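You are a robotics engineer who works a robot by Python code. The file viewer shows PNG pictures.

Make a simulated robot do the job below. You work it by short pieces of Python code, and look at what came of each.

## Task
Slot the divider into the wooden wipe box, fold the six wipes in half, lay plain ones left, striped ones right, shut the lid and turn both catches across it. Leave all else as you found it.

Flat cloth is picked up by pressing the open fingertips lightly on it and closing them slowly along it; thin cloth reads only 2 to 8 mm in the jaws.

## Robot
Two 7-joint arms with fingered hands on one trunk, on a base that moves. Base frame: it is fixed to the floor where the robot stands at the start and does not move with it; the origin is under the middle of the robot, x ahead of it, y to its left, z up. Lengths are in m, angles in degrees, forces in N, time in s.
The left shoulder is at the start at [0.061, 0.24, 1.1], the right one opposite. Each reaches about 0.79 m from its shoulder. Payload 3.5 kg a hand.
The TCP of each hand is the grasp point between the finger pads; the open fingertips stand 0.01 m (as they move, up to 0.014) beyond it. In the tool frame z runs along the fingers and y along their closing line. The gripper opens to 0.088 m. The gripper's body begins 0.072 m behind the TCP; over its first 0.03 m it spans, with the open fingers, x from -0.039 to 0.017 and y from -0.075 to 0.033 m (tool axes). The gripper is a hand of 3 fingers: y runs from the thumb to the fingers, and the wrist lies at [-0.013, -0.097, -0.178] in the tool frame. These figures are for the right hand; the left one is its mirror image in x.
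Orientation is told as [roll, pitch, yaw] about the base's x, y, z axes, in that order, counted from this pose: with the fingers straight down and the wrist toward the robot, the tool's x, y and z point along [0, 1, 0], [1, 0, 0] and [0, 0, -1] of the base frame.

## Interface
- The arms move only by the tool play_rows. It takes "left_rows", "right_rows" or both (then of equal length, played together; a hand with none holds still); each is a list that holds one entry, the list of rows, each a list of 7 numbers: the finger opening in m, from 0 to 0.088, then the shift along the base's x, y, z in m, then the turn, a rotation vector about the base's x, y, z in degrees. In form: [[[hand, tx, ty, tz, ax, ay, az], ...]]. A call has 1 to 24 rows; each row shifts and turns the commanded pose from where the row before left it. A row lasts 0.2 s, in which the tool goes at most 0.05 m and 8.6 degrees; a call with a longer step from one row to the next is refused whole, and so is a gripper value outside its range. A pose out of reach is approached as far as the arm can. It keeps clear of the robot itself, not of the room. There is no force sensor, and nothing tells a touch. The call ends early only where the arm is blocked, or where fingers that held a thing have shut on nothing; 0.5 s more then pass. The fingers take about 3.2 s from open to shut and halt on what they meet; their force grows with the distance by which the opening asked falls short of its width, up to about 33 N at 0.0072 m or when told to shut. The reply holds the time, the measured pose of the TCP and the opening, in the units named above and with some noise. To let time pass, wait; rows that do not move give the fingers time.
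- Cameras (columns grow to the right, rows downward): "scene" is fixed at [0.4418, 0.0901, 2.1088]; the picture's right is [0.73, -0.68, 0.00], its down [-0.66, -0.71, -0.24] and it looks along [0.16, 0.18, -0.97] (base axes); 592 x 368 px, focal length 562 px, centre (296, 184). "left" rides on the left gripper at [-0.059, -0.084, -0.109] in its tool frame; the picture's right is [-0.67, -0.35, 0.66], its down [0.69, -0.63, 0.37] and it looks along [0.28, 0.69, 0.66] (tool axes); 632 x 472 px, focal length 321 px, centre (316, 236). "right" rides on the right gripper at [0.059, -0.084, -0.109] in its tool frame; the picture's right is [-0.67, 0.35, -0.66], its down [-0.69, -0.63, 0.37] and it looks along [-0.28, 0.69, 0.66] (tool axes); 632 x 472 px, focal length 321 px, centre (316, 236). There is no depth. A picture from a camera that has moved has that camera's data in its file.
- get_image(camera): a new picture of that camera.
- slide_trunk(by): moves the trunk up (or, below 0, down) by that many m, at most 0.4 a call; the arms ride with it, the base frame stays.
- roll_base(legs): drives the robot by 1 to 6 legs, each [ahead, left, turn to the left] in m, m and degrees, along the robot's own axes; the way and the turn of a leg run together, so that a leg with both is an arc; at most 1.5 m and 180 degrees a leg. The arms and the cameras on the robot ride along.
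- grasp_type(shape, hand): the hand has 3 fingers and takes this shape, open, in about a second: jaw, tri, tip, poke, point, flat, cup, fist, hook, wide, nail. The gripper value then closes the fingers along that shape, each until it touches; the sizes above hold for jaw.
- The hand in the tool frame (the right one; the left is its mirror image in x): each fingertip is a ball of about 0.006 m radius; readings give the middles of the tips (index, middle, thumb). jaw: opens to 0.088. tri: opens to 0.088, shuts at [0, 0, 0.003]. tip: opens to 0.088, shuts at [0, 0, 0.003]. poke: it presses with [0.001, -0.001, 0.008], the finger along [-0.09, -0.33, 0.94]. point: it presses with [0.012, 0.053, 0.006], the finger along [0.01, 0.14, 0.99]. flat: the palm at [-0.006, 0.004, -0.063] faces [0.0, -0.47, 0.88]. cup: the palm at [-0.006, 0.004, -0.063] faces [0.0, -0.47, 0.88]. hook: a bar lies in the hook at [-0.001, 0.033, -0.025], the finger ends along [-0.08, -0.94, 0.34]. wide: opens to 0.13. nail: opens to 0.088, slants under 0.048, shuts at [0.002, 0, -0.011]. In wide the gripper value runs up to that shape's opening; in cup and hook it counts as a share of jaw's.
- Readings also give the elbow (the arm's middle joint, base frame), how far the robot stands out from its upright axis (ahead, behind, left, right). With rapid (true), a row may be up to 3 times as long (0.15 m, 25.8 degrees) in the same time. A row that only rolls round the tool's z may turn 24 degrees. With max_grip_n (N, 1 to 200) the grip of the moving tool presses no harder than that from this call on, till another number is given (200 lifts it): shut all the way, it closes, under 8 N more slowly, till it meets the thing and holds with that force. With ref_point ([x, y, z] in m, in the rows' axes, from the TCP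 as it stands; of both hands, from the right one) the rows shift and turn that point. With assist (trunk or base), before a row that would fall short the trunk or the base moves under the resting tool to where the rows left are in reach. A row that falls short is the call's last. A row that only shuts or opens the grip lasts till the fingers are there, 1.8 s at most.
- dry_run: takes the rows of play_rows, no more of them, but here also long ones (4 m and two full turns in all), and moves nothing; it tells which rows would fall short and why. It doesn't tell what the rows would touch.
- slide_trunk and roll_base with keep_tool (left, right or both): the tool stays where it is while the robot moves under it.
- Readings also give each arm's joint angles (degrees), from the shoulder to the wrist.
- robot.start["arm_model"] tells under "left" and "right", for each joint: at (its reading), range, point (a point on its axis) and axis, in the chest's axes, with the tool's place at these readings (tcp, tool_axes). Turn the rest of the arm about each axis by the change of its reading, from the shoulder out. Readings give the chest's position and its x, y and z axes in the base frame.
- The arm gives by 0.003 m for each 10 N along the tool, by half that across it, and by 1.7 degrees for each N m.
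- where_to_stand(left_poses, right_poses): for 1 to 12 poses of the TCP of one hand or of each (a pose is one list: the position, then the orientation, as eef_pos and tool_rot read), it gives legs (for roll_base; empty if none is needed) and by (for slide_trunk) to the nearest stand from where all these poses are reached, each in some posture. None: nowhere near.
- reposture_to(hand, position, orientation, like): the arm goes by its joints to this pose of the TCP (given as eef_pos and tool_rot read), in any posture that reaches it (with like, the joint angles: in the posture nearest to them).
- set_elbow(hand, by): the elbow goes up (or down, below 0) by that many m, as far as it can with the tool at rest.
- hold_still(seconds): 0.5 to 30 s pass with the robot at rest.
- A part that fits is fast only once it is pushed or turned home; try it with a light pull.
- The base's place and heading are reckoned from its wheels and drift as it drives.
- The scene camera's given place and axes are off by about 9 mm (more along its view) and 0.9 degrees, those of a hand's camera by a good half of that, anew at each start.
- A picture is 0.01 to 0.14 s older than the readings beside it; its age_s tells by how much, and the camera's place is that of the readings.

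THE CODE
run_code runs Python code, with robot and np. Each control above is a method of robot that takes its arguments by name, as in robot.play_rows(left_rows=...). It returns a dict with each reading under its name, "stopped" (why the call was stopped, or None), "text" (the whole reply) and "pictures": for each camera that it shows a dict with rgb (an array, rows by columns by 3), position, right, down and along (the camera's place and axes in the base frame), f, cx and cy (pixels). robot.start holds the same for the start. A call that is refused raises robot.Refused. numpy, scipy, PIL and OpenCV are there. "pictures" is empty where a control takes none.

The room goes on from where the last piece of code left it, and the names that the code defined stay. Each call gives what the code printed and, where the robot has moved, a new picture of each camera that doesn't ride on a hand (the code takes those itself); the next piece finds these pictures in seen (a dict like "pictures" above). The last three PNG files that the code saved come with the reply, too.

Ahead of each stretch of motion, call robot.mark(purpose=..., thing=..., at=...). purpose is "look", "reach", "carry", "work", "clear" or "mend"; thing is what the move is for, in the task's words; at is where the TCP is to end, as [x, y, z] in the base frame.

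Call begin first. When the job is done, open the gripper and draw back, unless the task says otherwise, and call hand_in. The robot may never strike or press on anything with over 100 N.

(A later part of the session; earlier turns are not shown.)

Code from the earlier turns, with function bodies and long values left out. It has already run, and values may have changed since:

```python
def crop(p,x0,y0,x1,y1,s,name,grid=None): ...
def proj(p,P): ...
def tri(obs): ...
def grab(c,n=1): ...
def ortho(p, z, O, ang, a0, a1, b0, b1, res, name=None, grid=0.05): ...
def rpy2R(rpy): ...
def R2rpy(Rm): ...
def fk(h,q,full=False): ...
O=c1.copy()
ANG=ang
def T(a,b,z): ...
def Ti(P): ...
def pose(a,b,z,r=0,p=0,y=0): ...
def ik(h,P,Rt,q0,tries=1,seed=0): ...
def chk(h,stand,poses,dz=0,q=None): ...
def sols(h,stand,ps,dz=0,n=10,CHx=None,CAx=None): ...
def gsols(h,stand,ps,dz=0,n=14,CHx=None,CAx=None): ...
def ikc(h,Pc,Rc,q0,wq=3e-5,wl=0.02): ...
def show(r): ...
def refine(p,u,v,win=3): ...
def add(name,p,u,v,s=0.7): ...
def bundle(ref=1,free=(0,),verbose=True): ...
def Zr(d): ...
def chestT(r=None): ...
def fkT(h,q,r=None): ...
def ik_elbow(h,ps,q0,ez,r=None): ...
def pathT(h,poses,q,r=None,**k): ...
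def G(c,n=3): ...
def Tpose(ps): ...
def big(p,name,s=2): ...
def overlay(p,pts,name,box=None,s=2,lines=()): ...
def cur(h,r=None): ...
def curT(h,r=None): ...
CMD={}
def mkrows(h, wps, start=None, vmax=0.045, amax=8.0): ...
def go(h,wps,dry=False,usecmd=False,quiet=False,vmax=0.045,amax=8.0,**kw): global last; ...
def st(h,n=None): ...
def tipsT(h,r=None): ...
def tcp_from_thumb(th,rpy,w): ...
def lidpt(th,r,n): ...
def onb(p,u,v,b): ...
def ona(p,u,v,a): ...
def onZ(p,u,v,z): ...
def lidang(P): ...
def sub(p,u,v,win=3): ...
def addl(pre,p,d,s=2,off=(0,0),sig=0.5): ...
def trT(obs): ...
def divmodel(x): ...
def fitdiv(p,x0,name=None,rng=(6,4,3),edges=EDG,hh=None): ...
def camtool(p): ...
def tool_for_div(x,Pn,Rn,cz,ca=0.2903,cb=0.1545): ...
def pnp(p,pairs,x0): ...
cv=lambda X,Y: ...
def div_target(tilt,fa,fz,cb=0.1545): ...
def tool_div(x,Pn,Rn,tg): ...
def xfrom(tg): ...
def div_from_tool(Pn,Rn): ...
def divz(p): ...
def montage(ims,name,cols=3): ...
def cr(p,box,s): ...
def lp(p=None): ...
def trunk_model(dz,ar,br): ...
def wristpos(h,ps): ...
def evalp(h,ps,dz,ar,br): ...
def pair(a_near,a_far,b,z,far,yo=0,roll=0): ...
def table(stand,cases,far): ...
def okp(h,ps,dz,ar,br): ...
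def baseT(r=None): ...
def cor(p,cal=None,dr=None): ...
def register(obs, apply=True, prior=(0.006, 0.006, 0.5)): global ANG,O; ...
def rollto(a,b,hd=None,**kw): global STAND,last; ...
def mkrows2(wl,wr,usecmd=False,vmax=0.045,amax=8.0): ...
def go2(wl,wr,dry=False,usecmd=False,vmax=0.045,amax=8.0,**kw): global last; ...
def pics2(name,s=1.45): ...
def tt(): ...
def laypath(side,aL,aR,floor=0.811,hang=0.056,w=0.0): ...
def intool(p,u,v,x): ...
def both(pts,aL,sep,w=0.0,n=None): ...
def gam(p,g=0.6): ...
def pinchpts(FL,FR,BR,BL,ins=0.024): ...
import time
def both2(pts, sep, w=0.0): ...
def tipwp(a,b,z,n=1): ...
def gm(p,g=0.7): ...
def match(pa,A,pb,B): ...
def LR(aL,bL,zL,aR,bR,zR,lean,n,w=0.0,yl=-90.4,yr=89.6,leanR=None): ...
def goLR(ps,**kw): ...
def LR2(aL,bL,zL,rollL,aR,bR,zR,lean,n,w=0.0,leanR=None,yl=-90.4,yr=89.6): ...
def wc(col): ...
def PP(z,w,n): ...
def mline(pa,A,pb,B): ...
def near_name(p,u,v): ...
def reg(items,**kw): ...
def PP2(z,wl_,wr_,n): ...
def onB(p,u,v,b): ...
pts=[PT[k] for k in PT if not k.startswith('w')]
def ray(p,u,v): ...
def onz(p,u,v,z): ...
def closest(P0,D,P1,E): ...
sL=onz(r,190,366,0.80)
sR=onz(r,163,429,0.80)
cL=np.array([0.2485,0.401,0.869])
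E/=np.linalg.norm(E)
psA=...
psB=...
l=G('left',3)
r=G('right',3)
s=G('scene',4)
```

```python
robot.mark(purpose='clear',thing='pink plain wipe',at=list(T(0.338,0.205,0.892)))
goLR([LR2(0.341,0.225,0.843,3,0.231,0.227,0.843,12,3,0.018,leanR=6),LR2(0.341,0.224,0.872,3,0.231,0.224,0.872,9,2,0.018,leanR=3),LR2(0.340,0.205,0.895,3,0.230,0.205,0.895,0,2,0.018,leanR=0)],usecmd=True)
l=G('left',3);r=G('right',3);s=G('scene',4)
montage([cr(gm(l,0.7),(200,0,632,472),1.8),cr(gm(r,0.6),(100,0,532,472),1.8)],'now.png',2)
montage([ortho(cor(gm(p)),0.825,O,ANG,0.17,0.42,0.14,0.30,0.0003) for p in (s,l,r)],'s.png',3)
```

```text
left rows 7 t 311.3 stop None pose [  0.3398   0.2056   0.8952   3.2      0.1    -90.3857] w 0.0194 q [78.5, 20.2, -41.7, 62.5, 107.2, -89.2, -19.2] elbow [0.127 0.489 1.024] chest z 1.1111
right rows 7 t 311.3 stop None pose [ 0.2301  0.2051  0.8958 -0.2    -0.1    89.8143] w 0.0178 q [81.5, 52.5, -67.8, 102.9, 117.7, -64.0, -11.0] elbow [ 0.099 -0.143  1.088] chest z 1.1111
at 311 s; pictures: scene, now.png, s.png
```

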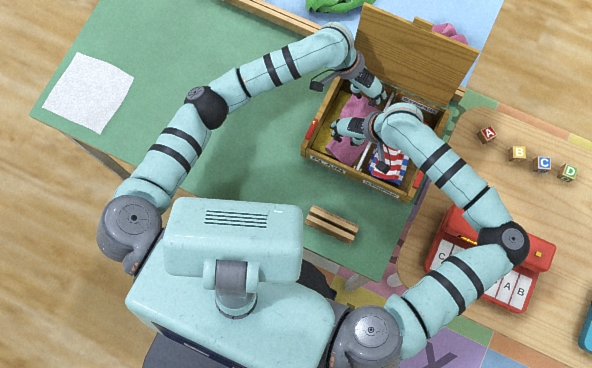

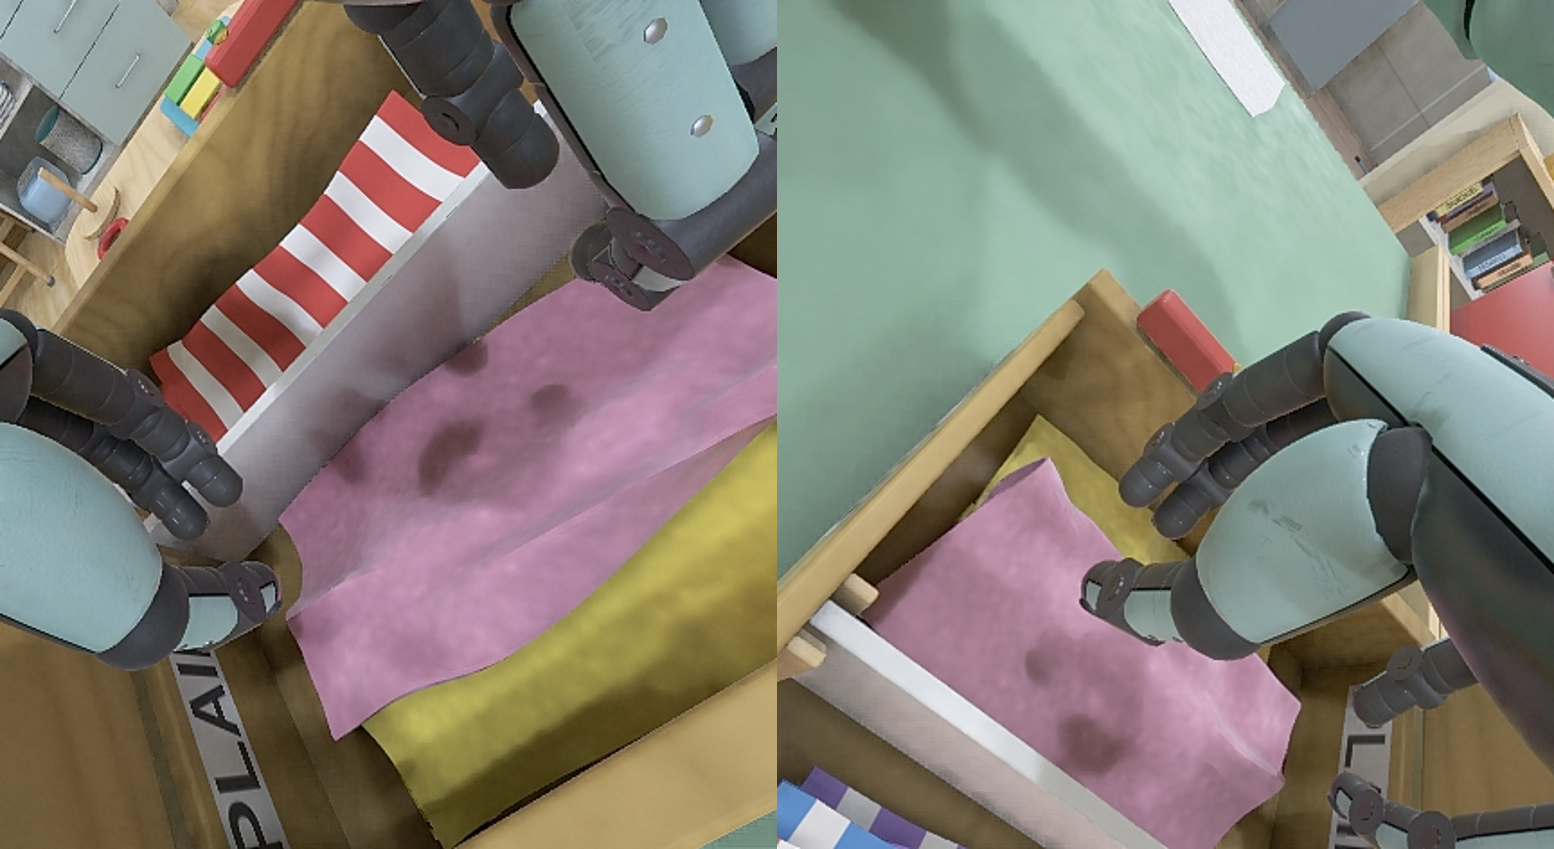

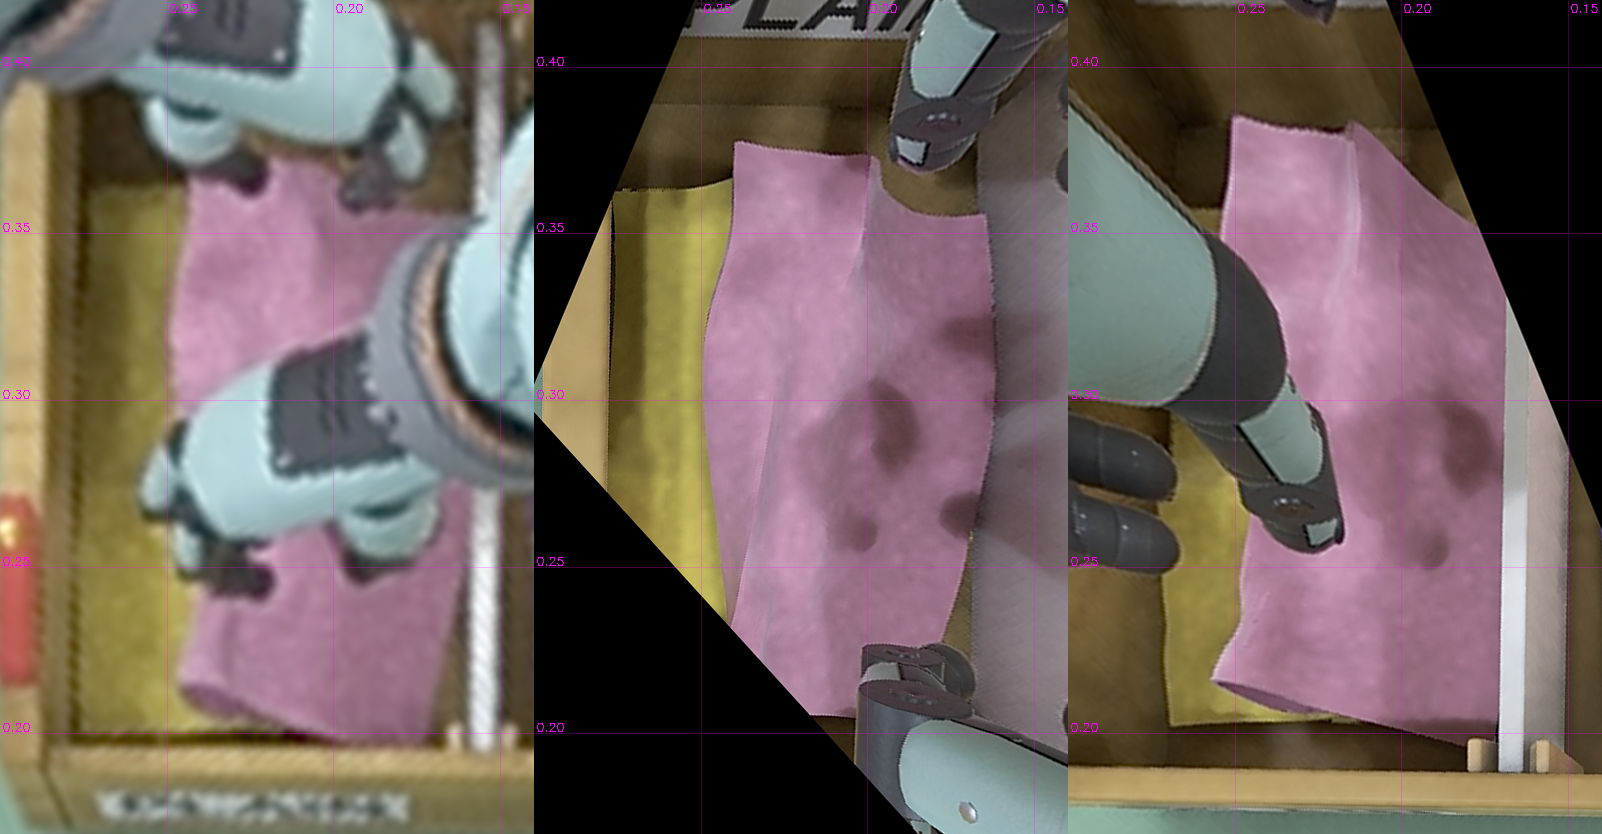

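```python
ps=[LR2(0.343,0.200,0.872,2,0.229,0.207,0.872,0,2,0.0),LR2(0.345,0.199,0.846,2,0.229,0.209,0.846,0,2,0.0),LR2(0.345,0.209,0.836,2,0.229,0.217,0.837,0,2,0.0),LR2(0.345,0.219,0.829,2,0.229,0.224,0.830,0,2,0.0,leanR=-3),
    LR2(0.344,0.218,0.862,2,0.229,0.222,0.862,0,2,0.0,leanR=-2),LR2(0.342,0.228,0.912,0,0.229,0.226,0.912,0,2,0.0)]
if goLR(ps,dry=True):
    robot.mark(purpose='work',thing='pink plain wipe: pat the fold',at=list(T(0.345,0.219,0.829)))
    goLR(ps,usecmd=True)
    l=G('left',3);r=G('right',3);s=G('scene',4)
    montage([cr(gm(l,0.7),(200,0,632,472),1.8),cr(gm(r,0.6),(100,0,532,472),1.8)],'now.png',2)
    montage([ortho(cor(gm(p)),0.825,O,ANG,0.17,0.42,0.14,0.30,0.0003) for p in (s,l,r)],'s.png',3)
```

```text
12 ['every row is in reach']
left rows 12 t 314.2 stop None pose [  0.3413   0.2284   0.9124   0.1     -0.1    -90.3857] w 0.0 q [79.6, 22.5, -40.1, 61.6, 113.1, -94.7, -17.5] elbow [0.129 0.5   1.033] chest z 1.1105
right rows 12 t 314.2 stop None pose [ 0.2293  0.226   0.9128  0.     -0.1    89.8143] w 0.0 q [85.3, 50.3, -68.7, 102.0, 118.5, -64.3, -8.0] elbow [ 0.109 -0.128  1.099] chest z 1.1105
at 314 s; pictures: scene, now.png, s.png
```

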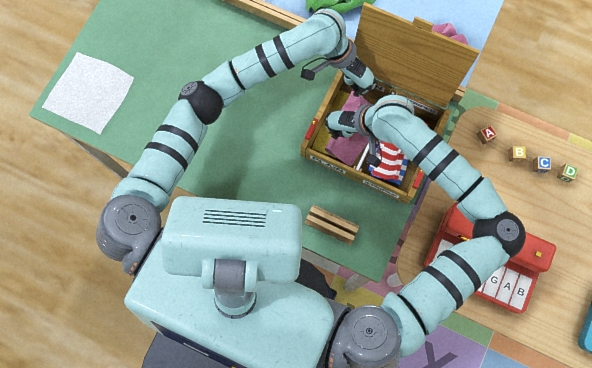

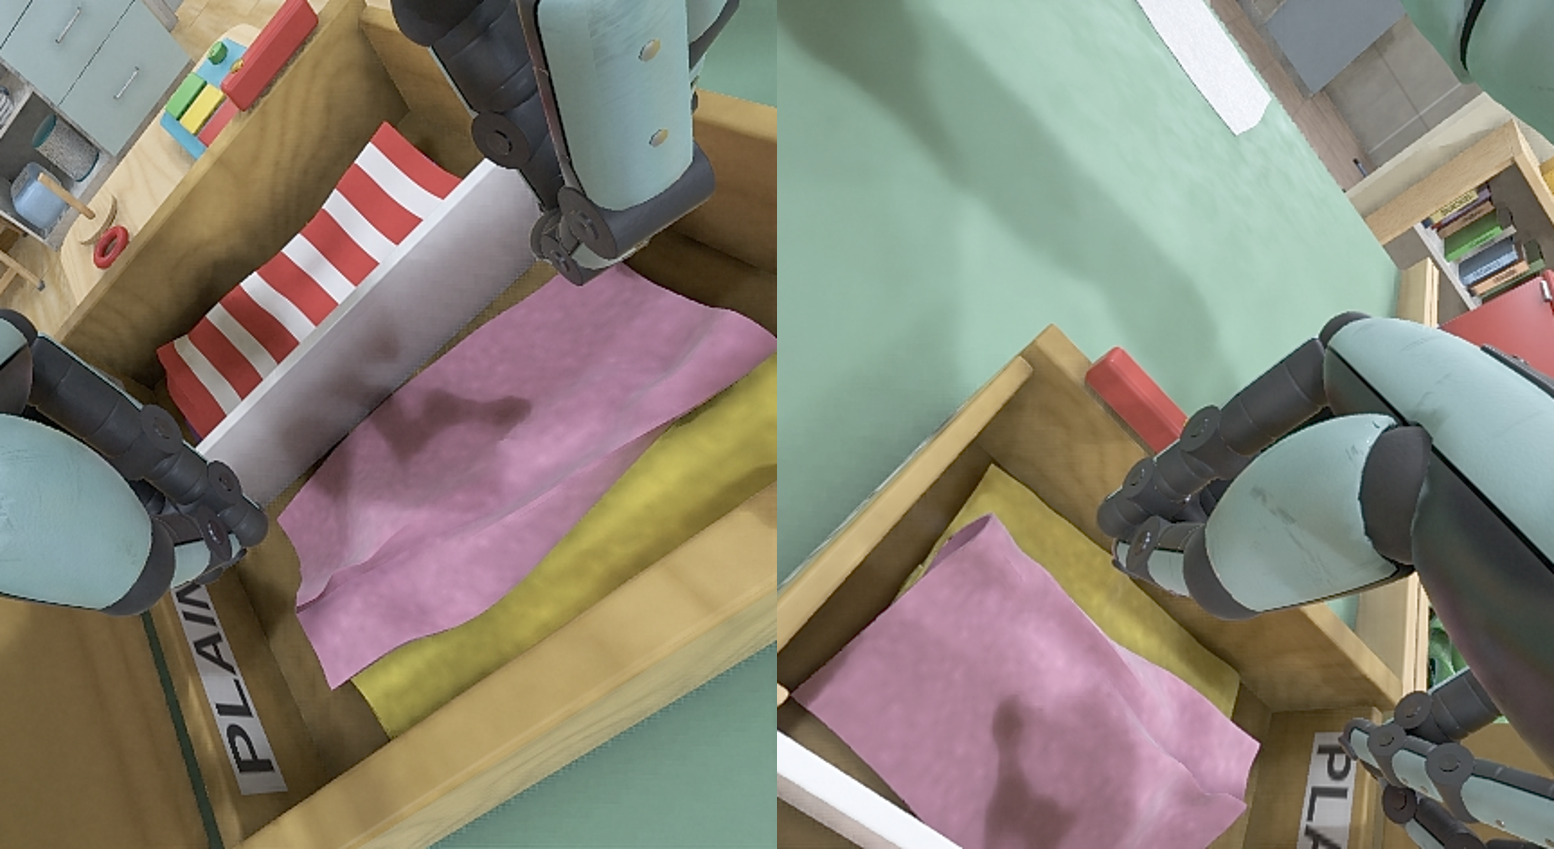

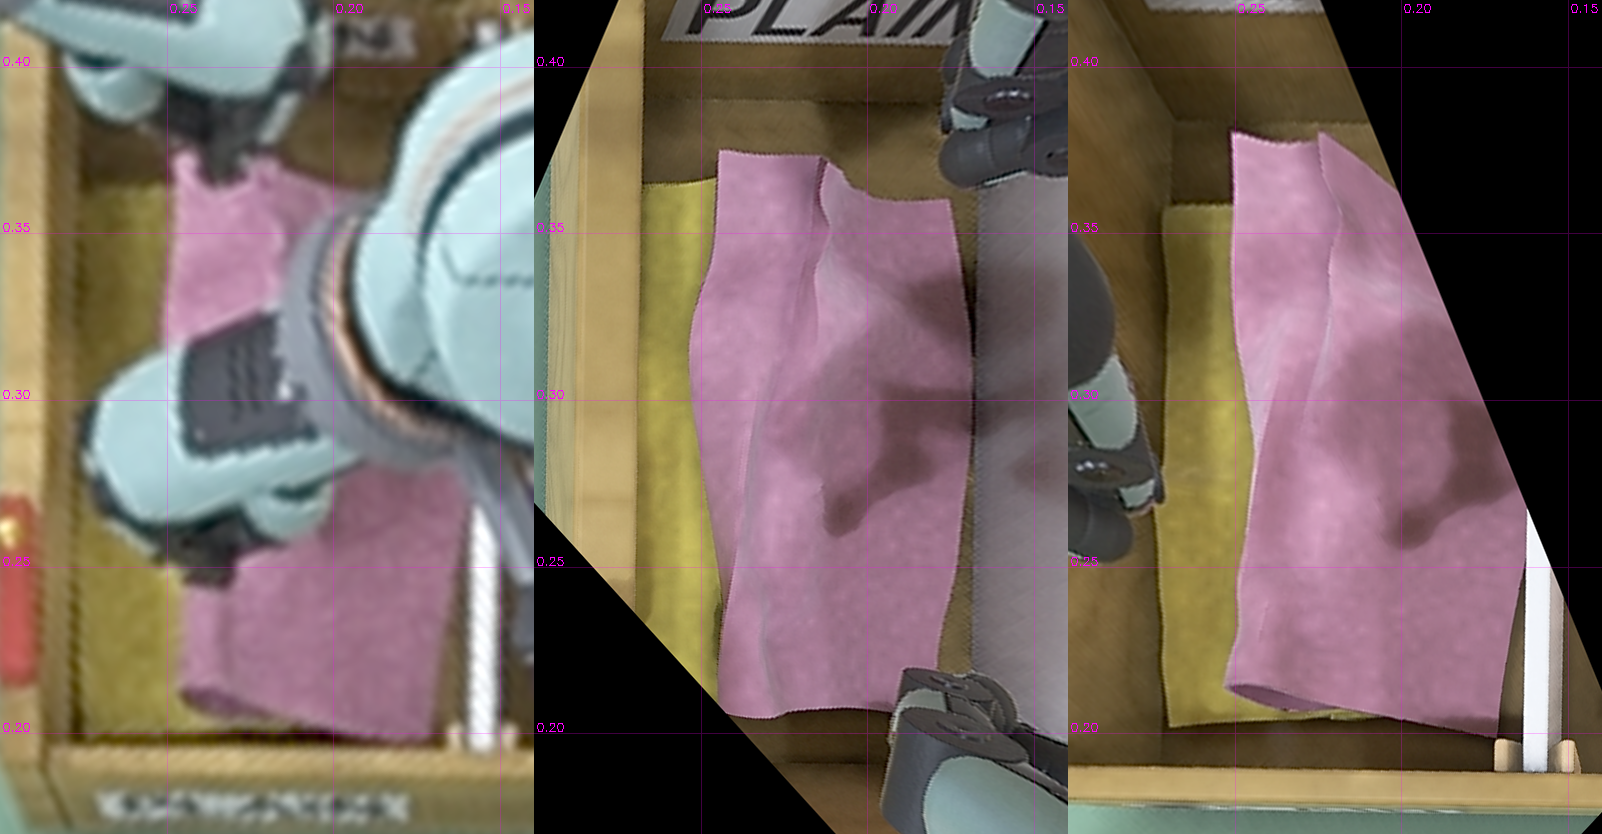

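```python
PLb,PRb,ang=pinchpts(*wc('whi'));print(PLb,PRb,ang,Ti([0,0,0]),baseT())
for A,B in ((-0.25,0.66),(-0.32,0.66),(-0.38,0.66),(-0.44,0.66)):
    d=np.array([A,B])-baseT()[:2]
    wl=[(0.345,0.30,0.94,0,0,-90.4,0.04),(*(PLb-d),0.87,0,0,-90+ang,0.04),(*(PLb-d),0.809,0,0,-90+ang,0.04)]
    wr=[(0.228,0.30,0.94,0,0,89.6,0.04),(*(PRb-d),0.87,0,0,90+ang,0.04),(*(PRb-d),0.809,0,0,90+ang,0.04)]
    print(A,B);go2(wl,wr,dry=True)
ortho(cor(gm(s,0.9)),0.0,O,ANG,-0.8,0.6,-0.3,1.5,0.002,'s.png',0.2);
```

```text
[0.1656 0.843 ] [0.0424 0.8447] -0.7949546446291729 [-0.606   0.2225  0.    ] [-0.246   0.2454  0.3143]
-0.25 0.66
10 ['every row is in reach']
-0.32 0.66
9 ['every row is in reach']
-0.38 0.66
8 ['every row is in reach']
-0.44 0.66
8 ['every row is in reach']
at 314 s; pictures: scene, s.png
```

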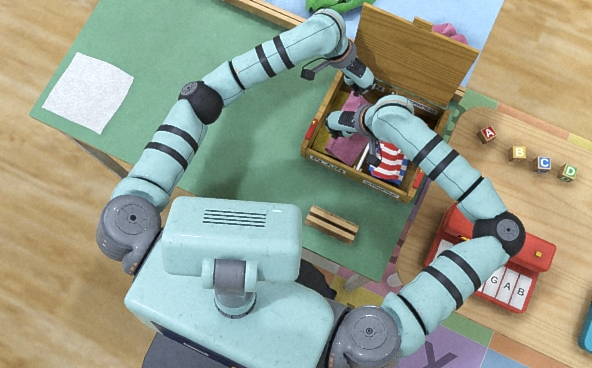

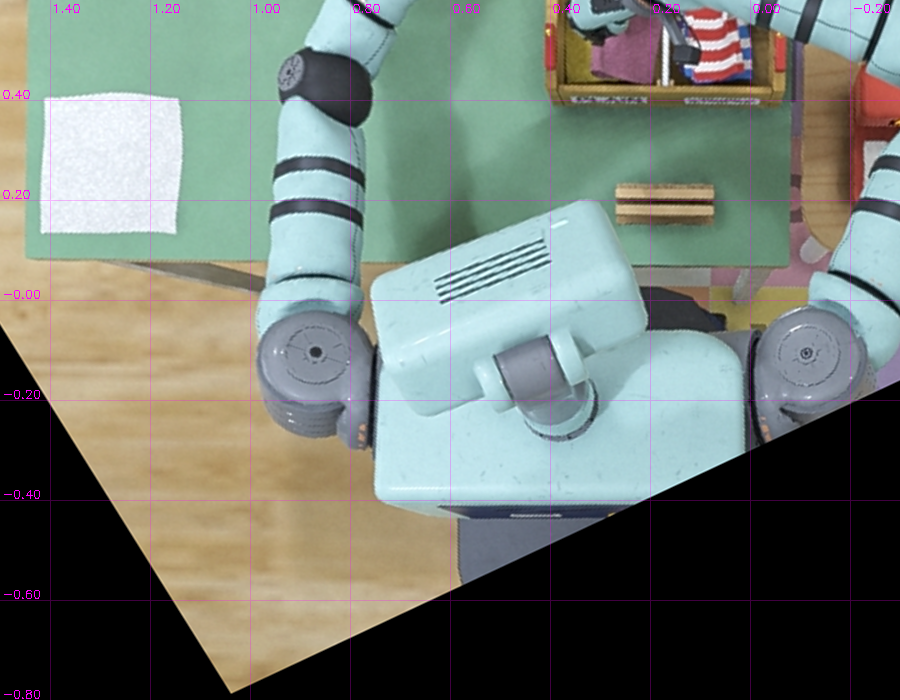

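```python
robot.mark(purpose='reach',thing='white plain wipe',at=list(T(*PRb,0.81)))
go2([(0.335,0.27,0.94,0,0,-90.4,0.02,2),(0.305,0.35,0.94,0,0,-90.6,0.045,2),(0.270,0.423,0.92,0,0,-90.8,0.058,3)],
    [(0.218,0.27,0.94,0,0,89.6,0.02,2),(0.184,0.35,0.94,0,0,89.4,0.045,2),(0.147,0.424,0.92,0,0,89.2,0.058,3)],usecmd=True,max_grip_n=200)
rollto(-0.35,0.665,0.0)
go2([(*PLb,0.845,0,-0.2,-90+ang,0.058,3)],[(*PRb,0.845,0,-0.3,90+ang,0.058,3)]);tt()
l=G('left',4);r=G('right',4);s=G('scene',4)
montage([cr(l,(0,0,632,472),1.45),cr(r,(0,0,632,472),1.45)],'now.png',2)
montage([ortho(cor(p),0.8018,O,ANG,-0.01,0.22,0.73,0.95,0.00036) for p in (s,l,r)],'s.png',3)
```

```text
left rows 7 t 316.2 stop None pose [  0.2695   0.4237   0.9195   0.2      0.2    -90.8857] w 0.0559 q [60.2, 54.6, -32.3, 93.7, 129.7, -99.8, -17.2] elbow [0.051 0.677 1.023] chest z 1.111
right rows 7 t 316.2 stop None pose [ 0.1476  0.4247  0.9199  0.2     0.2    89.4143] w 0.0564 q [99.3, 20.1, -76.1, 93.2, 101.6, -58.7, 20.7] elbow [0.142 0.041 1.117] chest z 1.111
base [-0.3488  0.6613 -0.5857] None 318.9
left rows 3 t 320.7 stop None pose [  0.1649   0.8436   0.845    0.2     -0.5    -90.9857] w 0.0559 q [50.9, 51.6, -31.4, 92.4, 122.0, -94.3, -26.0] elbow [-0.068  1.089  0.981] chest z 1.1109
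right rows 3 t 320.7 stop None pose [ 0.0424  0.8448  0.845   0.     -0.3    89.3143] w 0.0564 q [91.4, 15.5, -80.4, 89.8, 91.3, -53.1, 18.6] elbow [0.035 0.462 1.066] chest z 1.1109
  tips left [[0.1597, 0.8089, 0.841], [0.1732, 0.8091, 0.841], [0.1656, 0.8793, 0.8434]]
  tips right [[0.0386, 0.8798, 0.8416], [0.0529, 0.8784, 0.84], [0.041, 0.8086, 0.8428]]
at 321 s; pictures: scene, now.png, s.png
```

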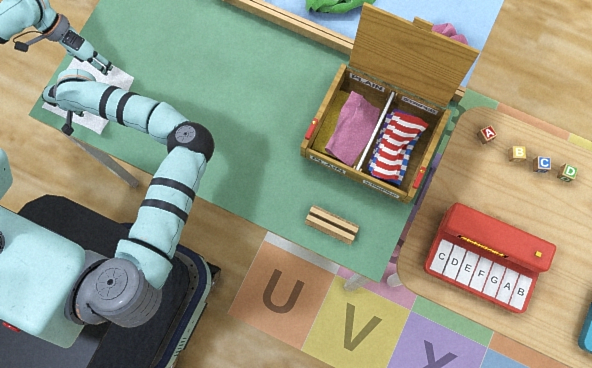

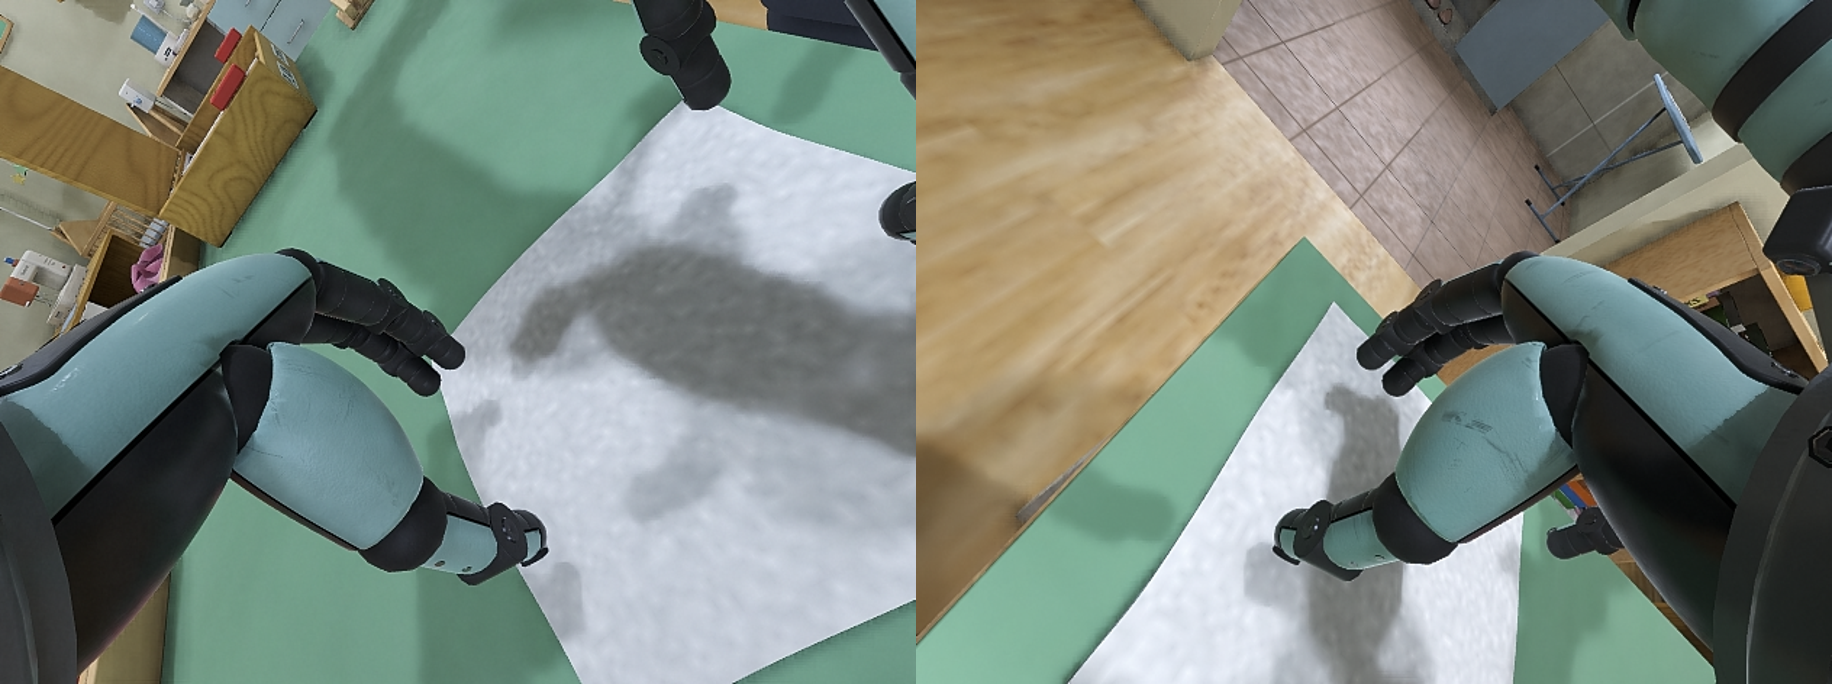

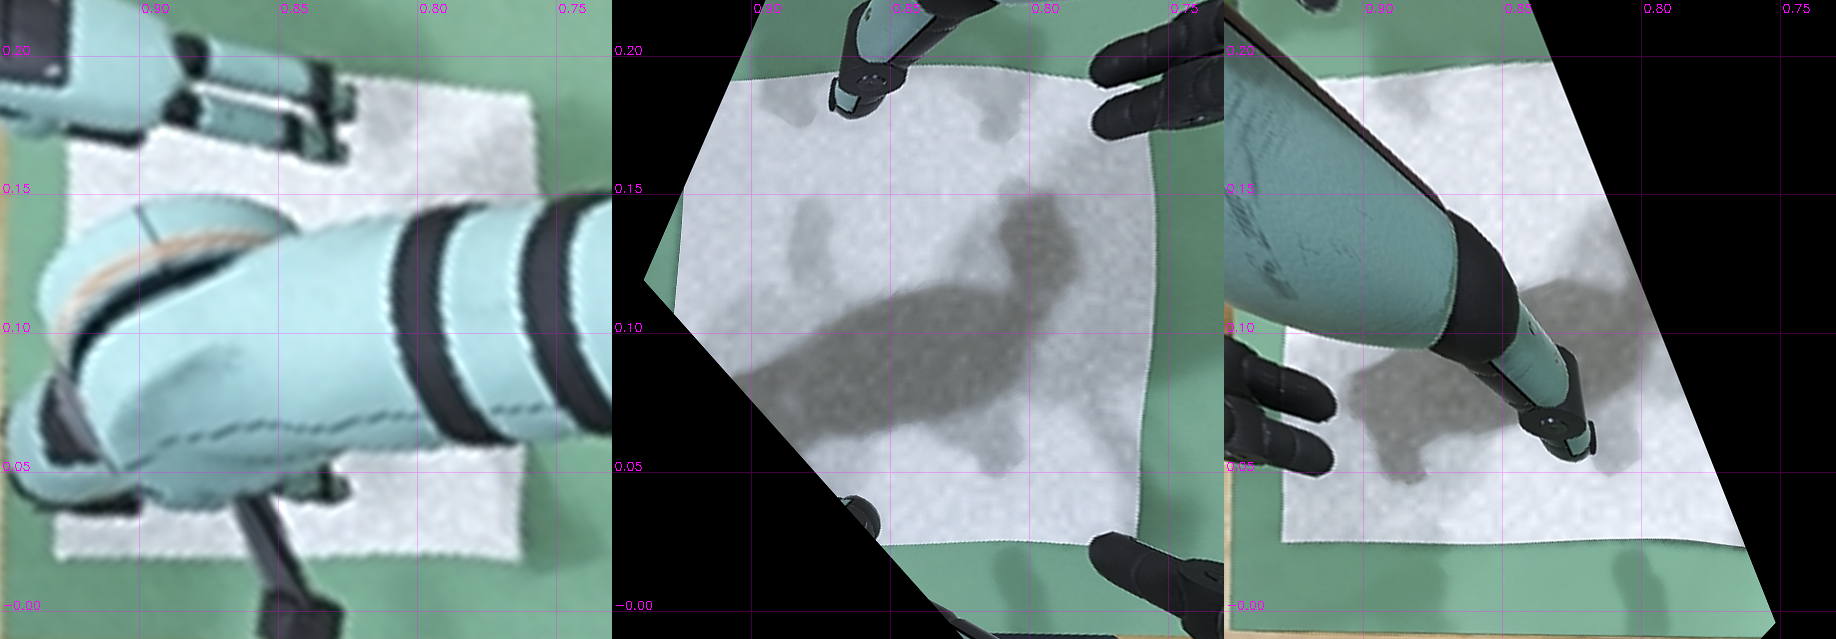

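```python
PLb=np.array([0.172,0.841]);PRb=np.array([0.0485,0.8445]);yl=-91.5;yr=88.5;pl=-0.1;pr=-0.3
ps=[PP(0.816,0.058,2),PP(0.8085,0.058,2),PP(0.8085,0.0,1),PP(0.8095,0.0,3)]
if goLR(ps,dry=True):
    robot.mark(purpose='reach',thing='white plain wipe',at=list(T(*PRb,0.81)))
    goLR(ps,max_grip_n=20);tt()
    time.sleep(0.5)
    l=G('left',3);r=G('right',3)
    montage([ortho(cor(p),0.8018,O,ANG,-0.01,0.22,0.73,0.95,0.00036) for p in (l,r)],'s.png',2)
    montage([cr(l,(200,0,632,472),1.8),cr(r,(100,0,532,472),1.8)],'now.png',2)
```

```text
8 ['every row is in reach']
left rows 8 t 326.0 stop None pose [  0.1717   0.8416   0.81    -0.2      0.     -91.4857] w 0.0119 q [49.9, 48.0, -32.6, 87.3, 118.8, -93.3, -30.6] elbow [-0.066  1.076  0.965] chest z 1.111
right rows 8 t 326.0 stop None pose [ 0.0489  0.8451  0.8108  0.1    -0.2    88.6143] w 0.0041 q [87.7, 13.7, -82.0, 85.9, 88.3, -50.7, 15.9] elbow [0.029 0.464 1.043] chest z 1.111
  tips left [[0.1657, 0.8304, 0.8077], [0.1798, 0.8226, 0.8094], [0.172, 0.841, 0.8114]]
  tips right [[0.0444, 0.8523, 0.8096], [0.0564, 0.8447, 0.807], [0.0472, 0.8394, 0.8108]]
at 326 s; pictures: scene, s.png, now.png
```

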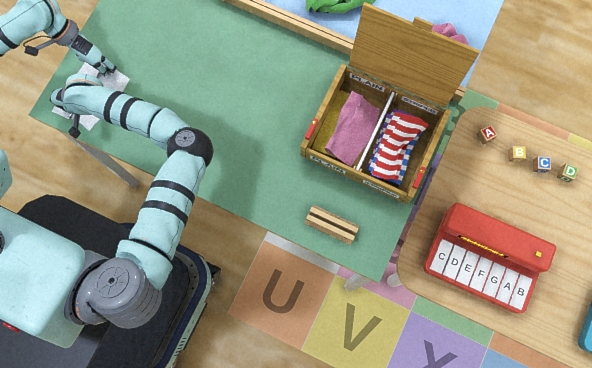

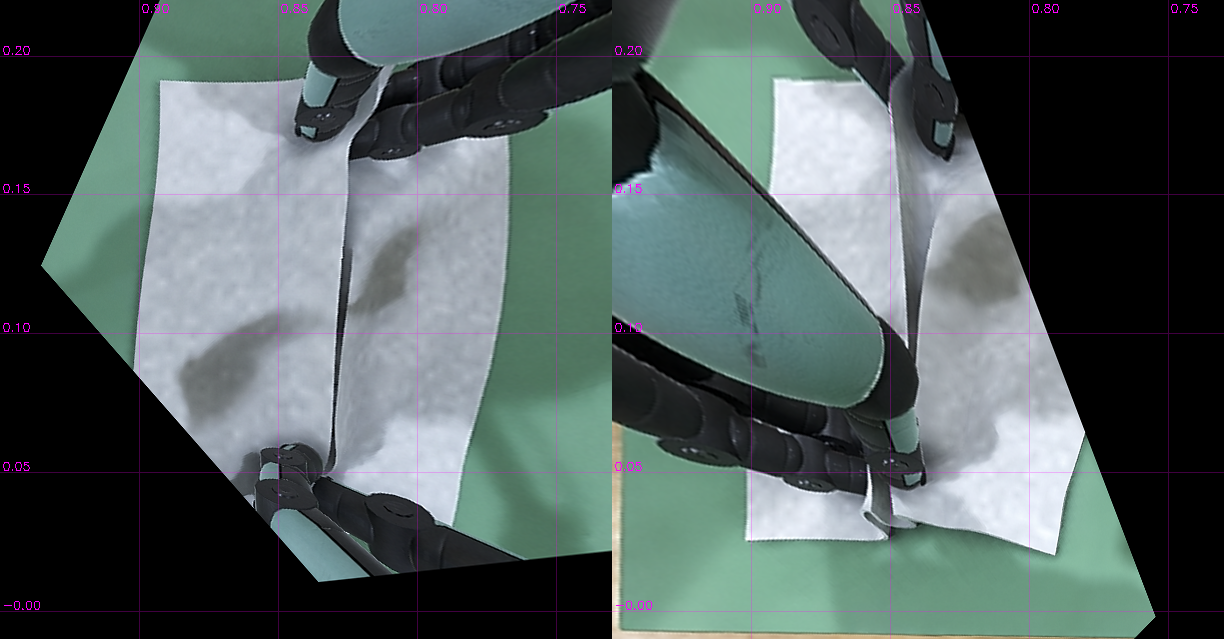

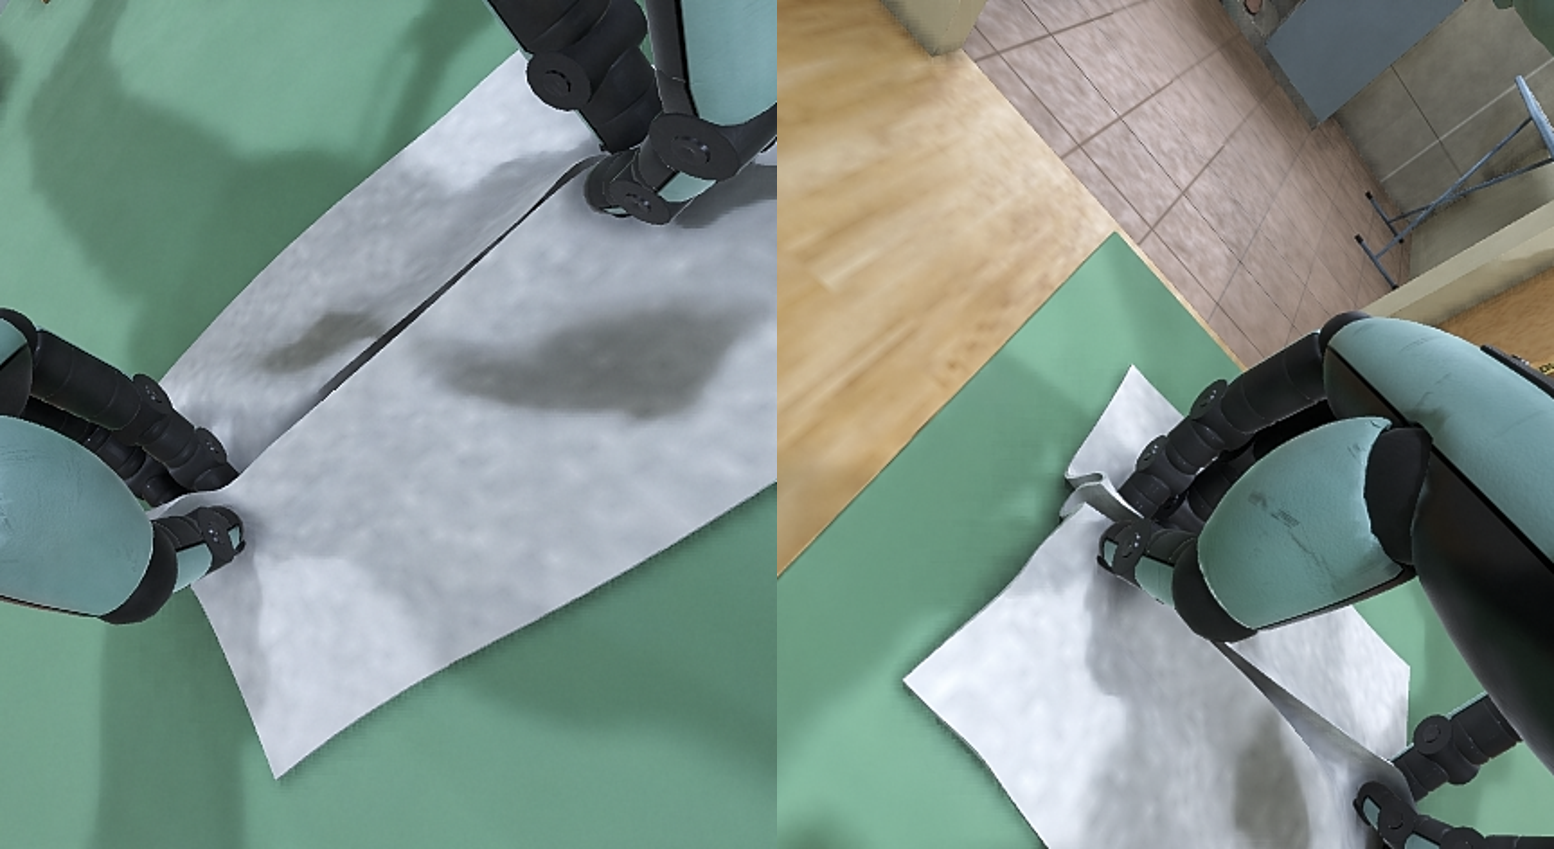

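```python
robot.mark(purpose='carry',thing='white plain wipe',at=list(T(0.18,0.82,0.92)))
go2([(0.172,0.841,0.816,0,0,-91.5,0,2),(0.172,0.840,0.83,0,0,-91,0,2),(0.174,0.836,0.865,0,0,-90.4,0,2),(0.183,0.815,0.92,0,0,-90.4,0,3)],
    [(0.0485,0.8445,0.816,0,0,88.5,0,2),(0.049,0.843,0.83,0,0,89,0,2),(0.0515,0.838,0.865,0,0,89.6,0,2),(0.0605,0.815,0.92,0,0,89.6,0,3)],usecmd=True);tt()
time.sleep(1.5)
l=G('left',2);r=G('right',2)
crop(r,150,230,470,472,3.4,'r.png',20)
crop(l,280,60,632,420,3,'l.png',20)
```

```text
left rows 9 t 328.4 stop None pose [  0.1826   0.8149   0.9195  -0.2      0.3    -90.4857] w 0.01 q [63.4, 52.0, -34.9, 90.8, 128.0, -98.5, -16.2] elbow [-0.032  1.073  1.025] chest z 1.1109
right rows 9 t 328.4 stop None pose [ 0.0614  0.8151  0.9204 -0.1    -0.1    89.5143] w 0.003 q [97.4, 23.6, -75.0, 94.9, 102.8, -59.3, 17.3] elbow [0.042 0.431 1.112] chest z 1.1109
  tips left [[0.1818, 0.8043, 0.9169], [0.1911, 0.7978, 0.9182], [0.1854, 0.8112, 0.9207]]
  tips right [[0.0567, 0.8223, 0.9192], [0.0702, 0.815, 0.9165], [0.0597, 0.8094, 0.9204]]
at 329 s; pictures: scene, r.png, l.png
```

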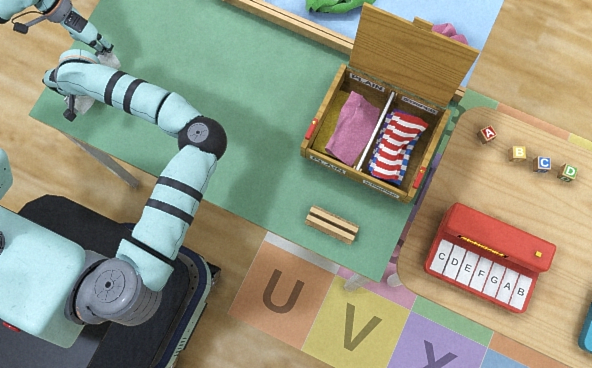

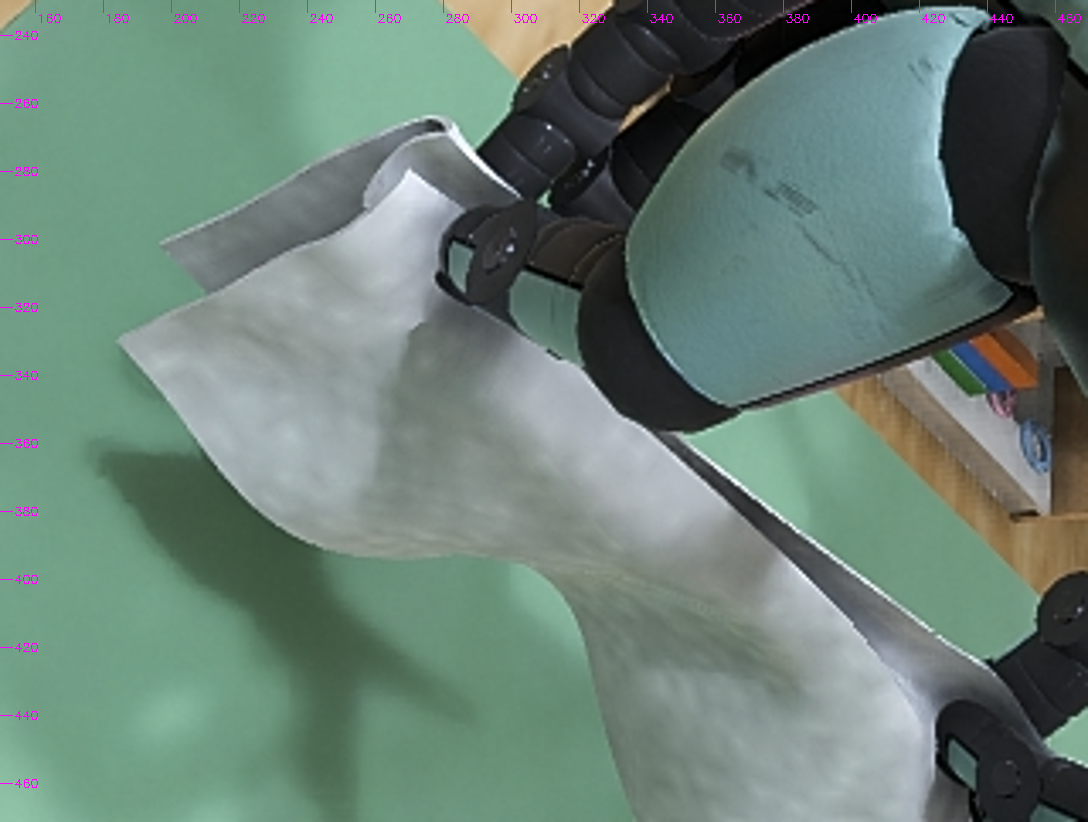

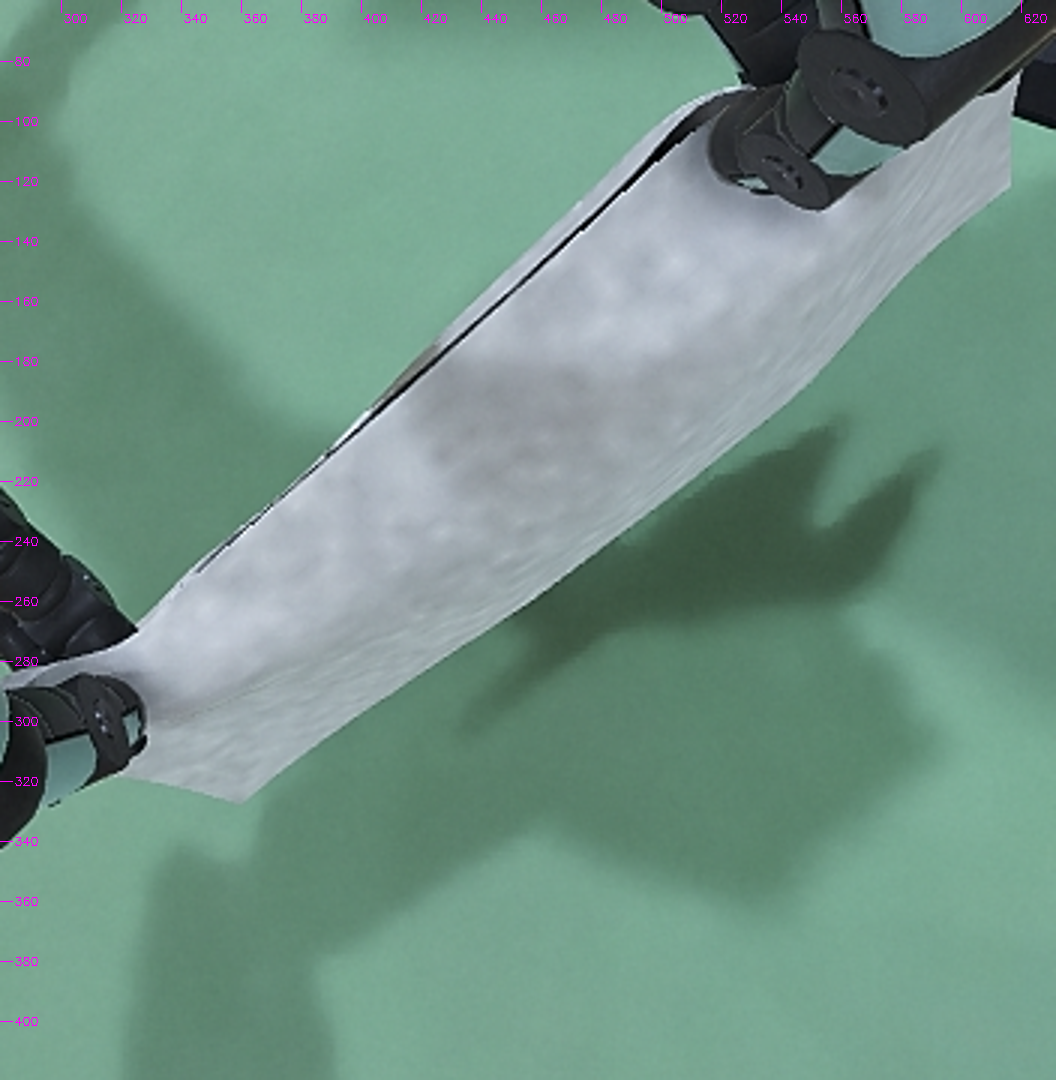

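```python
print('nL',trT([(l,616,121),(r,197,301)]))
for pt in [(616,121),(550,185),(460,256),(360,327)]:
    print(pt,[np.round(onB(l,*pt,b)[[0,2]],3) for b in (0.805,0.815,0.825)])
for pt in [(184,331),(240,390),(305,397),(337,472)]:
    print(pt,[np.round(onB(r,*pt,b)[[0,2]],3) for b in (0.78,0.79,0.80,0.81)])
s=G('scene',4);crop(gm(s),30,20,150,140,7,'c.png',10)
```

```text
nL (array([-0.2781,  0.9629,  0.8651]), array([3444.1,  594.3]))
(616, 121) [array([0.028, 0.848]), array([0.038, 0.867]), array([0.049, 0.887])]
(550, 185) [array([0.067, 0.841]), array([0.073, 0.861]), array([0.079, 0.881])]
(460, 256) [array([0.128, 0.845]), array([0.127, 0.865]), array([0.127, 0.885])]
(360, 327) [array([0.2  , 0.858]), array([0.192, 0.877]), array([0.184, 0.895])]
(184, 331) [array([0.031, 0.898]), array([0.037, 0.871]), array([0.043, 0.843]), array([0.049, 0.816])]
(240, 390) [array([0.074, 0.881]), array([0.089, 0.849]), array([0.103, 0.818]), array([0.118, 0.787])]
(305, 397) [array([0.083, 0.92 ]), array([0.1  , 0.896]), array([0.117, 0.873]), array([0.134, 0.85 ])]
(337, 472) [array([0.164, 0.864]), array([0.198, 0.829]), array([0.231, 0.794]), array([0.264, 0.76 ])]
at 329 s; pictures: c.png
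```

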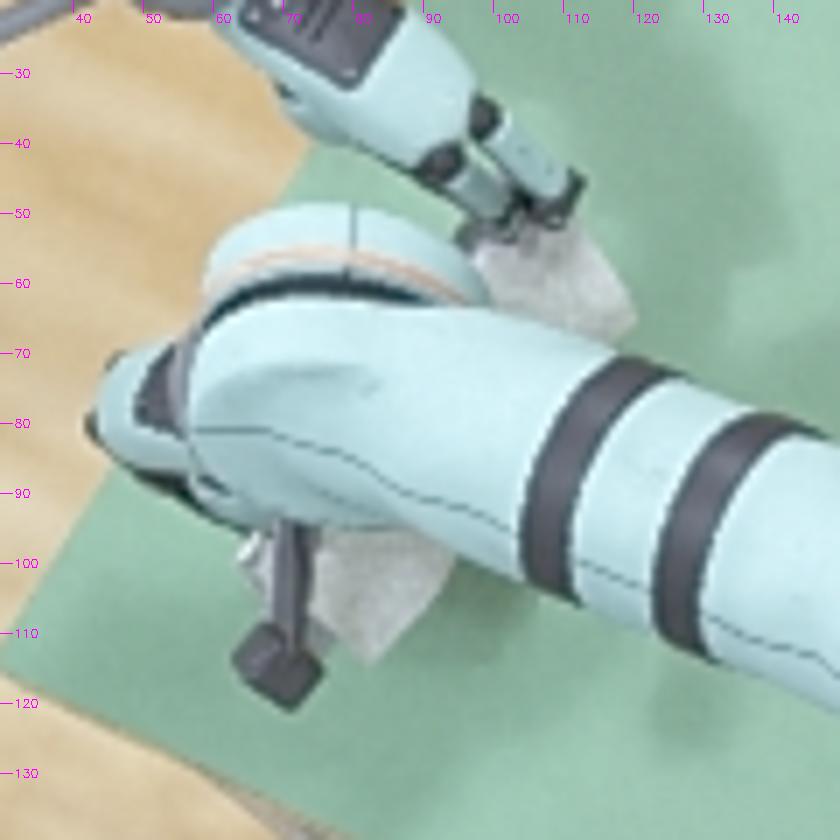

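```python
print('nL',closest(*ray(l,616,121),*ray(r,197,301)))
print('nR',closest(*ray(s,82.5,114.5),*ray(r,184,331)))
# far R corner: scene ray, at distance ~0.068 from far pinch
P0,D=ray(s,120.5,65.5)
for z in (0.85,0.86,0.87,0.88):
    X=P0+D*(z-P0[2])/D[2];print(z,X,np.linalg.norm((X-np.array([.183,.807,.918]))[1:]))
```

```text
nL (array([0.0348, 0.8111, 0.8601]), np.float64(0.0004467616152463514))
nR (array([0.0326, 0.7843, 0.8858]), np.float64(0.0016574932160194089))
0.85 [0.1865 0.7823 0.85  ] 0.07234905363831631
0.86 [0.1837 0.7771 0.86  ] 0.06523063067731492
0.87 [0.1809 0.772  0.87  ] 0.059402112760399674
0.88 [0.1781 0.7669 0.88  ] 0.055273076880855386
at 329 s; pictures: none, as the robot has not moved
```

```python
robot.mark(purpose='carry',thing='white plain wipe',at=list(T(0.353,0.232,0.846)))
rollto(-0.254,0.235,0.0)
print(curT('left'),curT('right'))
l=G('left',2);r=G('right',2)
overlay(gm(l),pts,'l.png',(100,0,632,400),2.2)
```

```text
base [-0.25    0.2397  0.1143] None 332.0
[  0.2768   0.3965   0.9195  -0.2      0.3    -89.7857] [ 0.1556  0.395   0.9199 -0.2     0.1    90.2143]
at 332 s; pictures: scene, l.png
```

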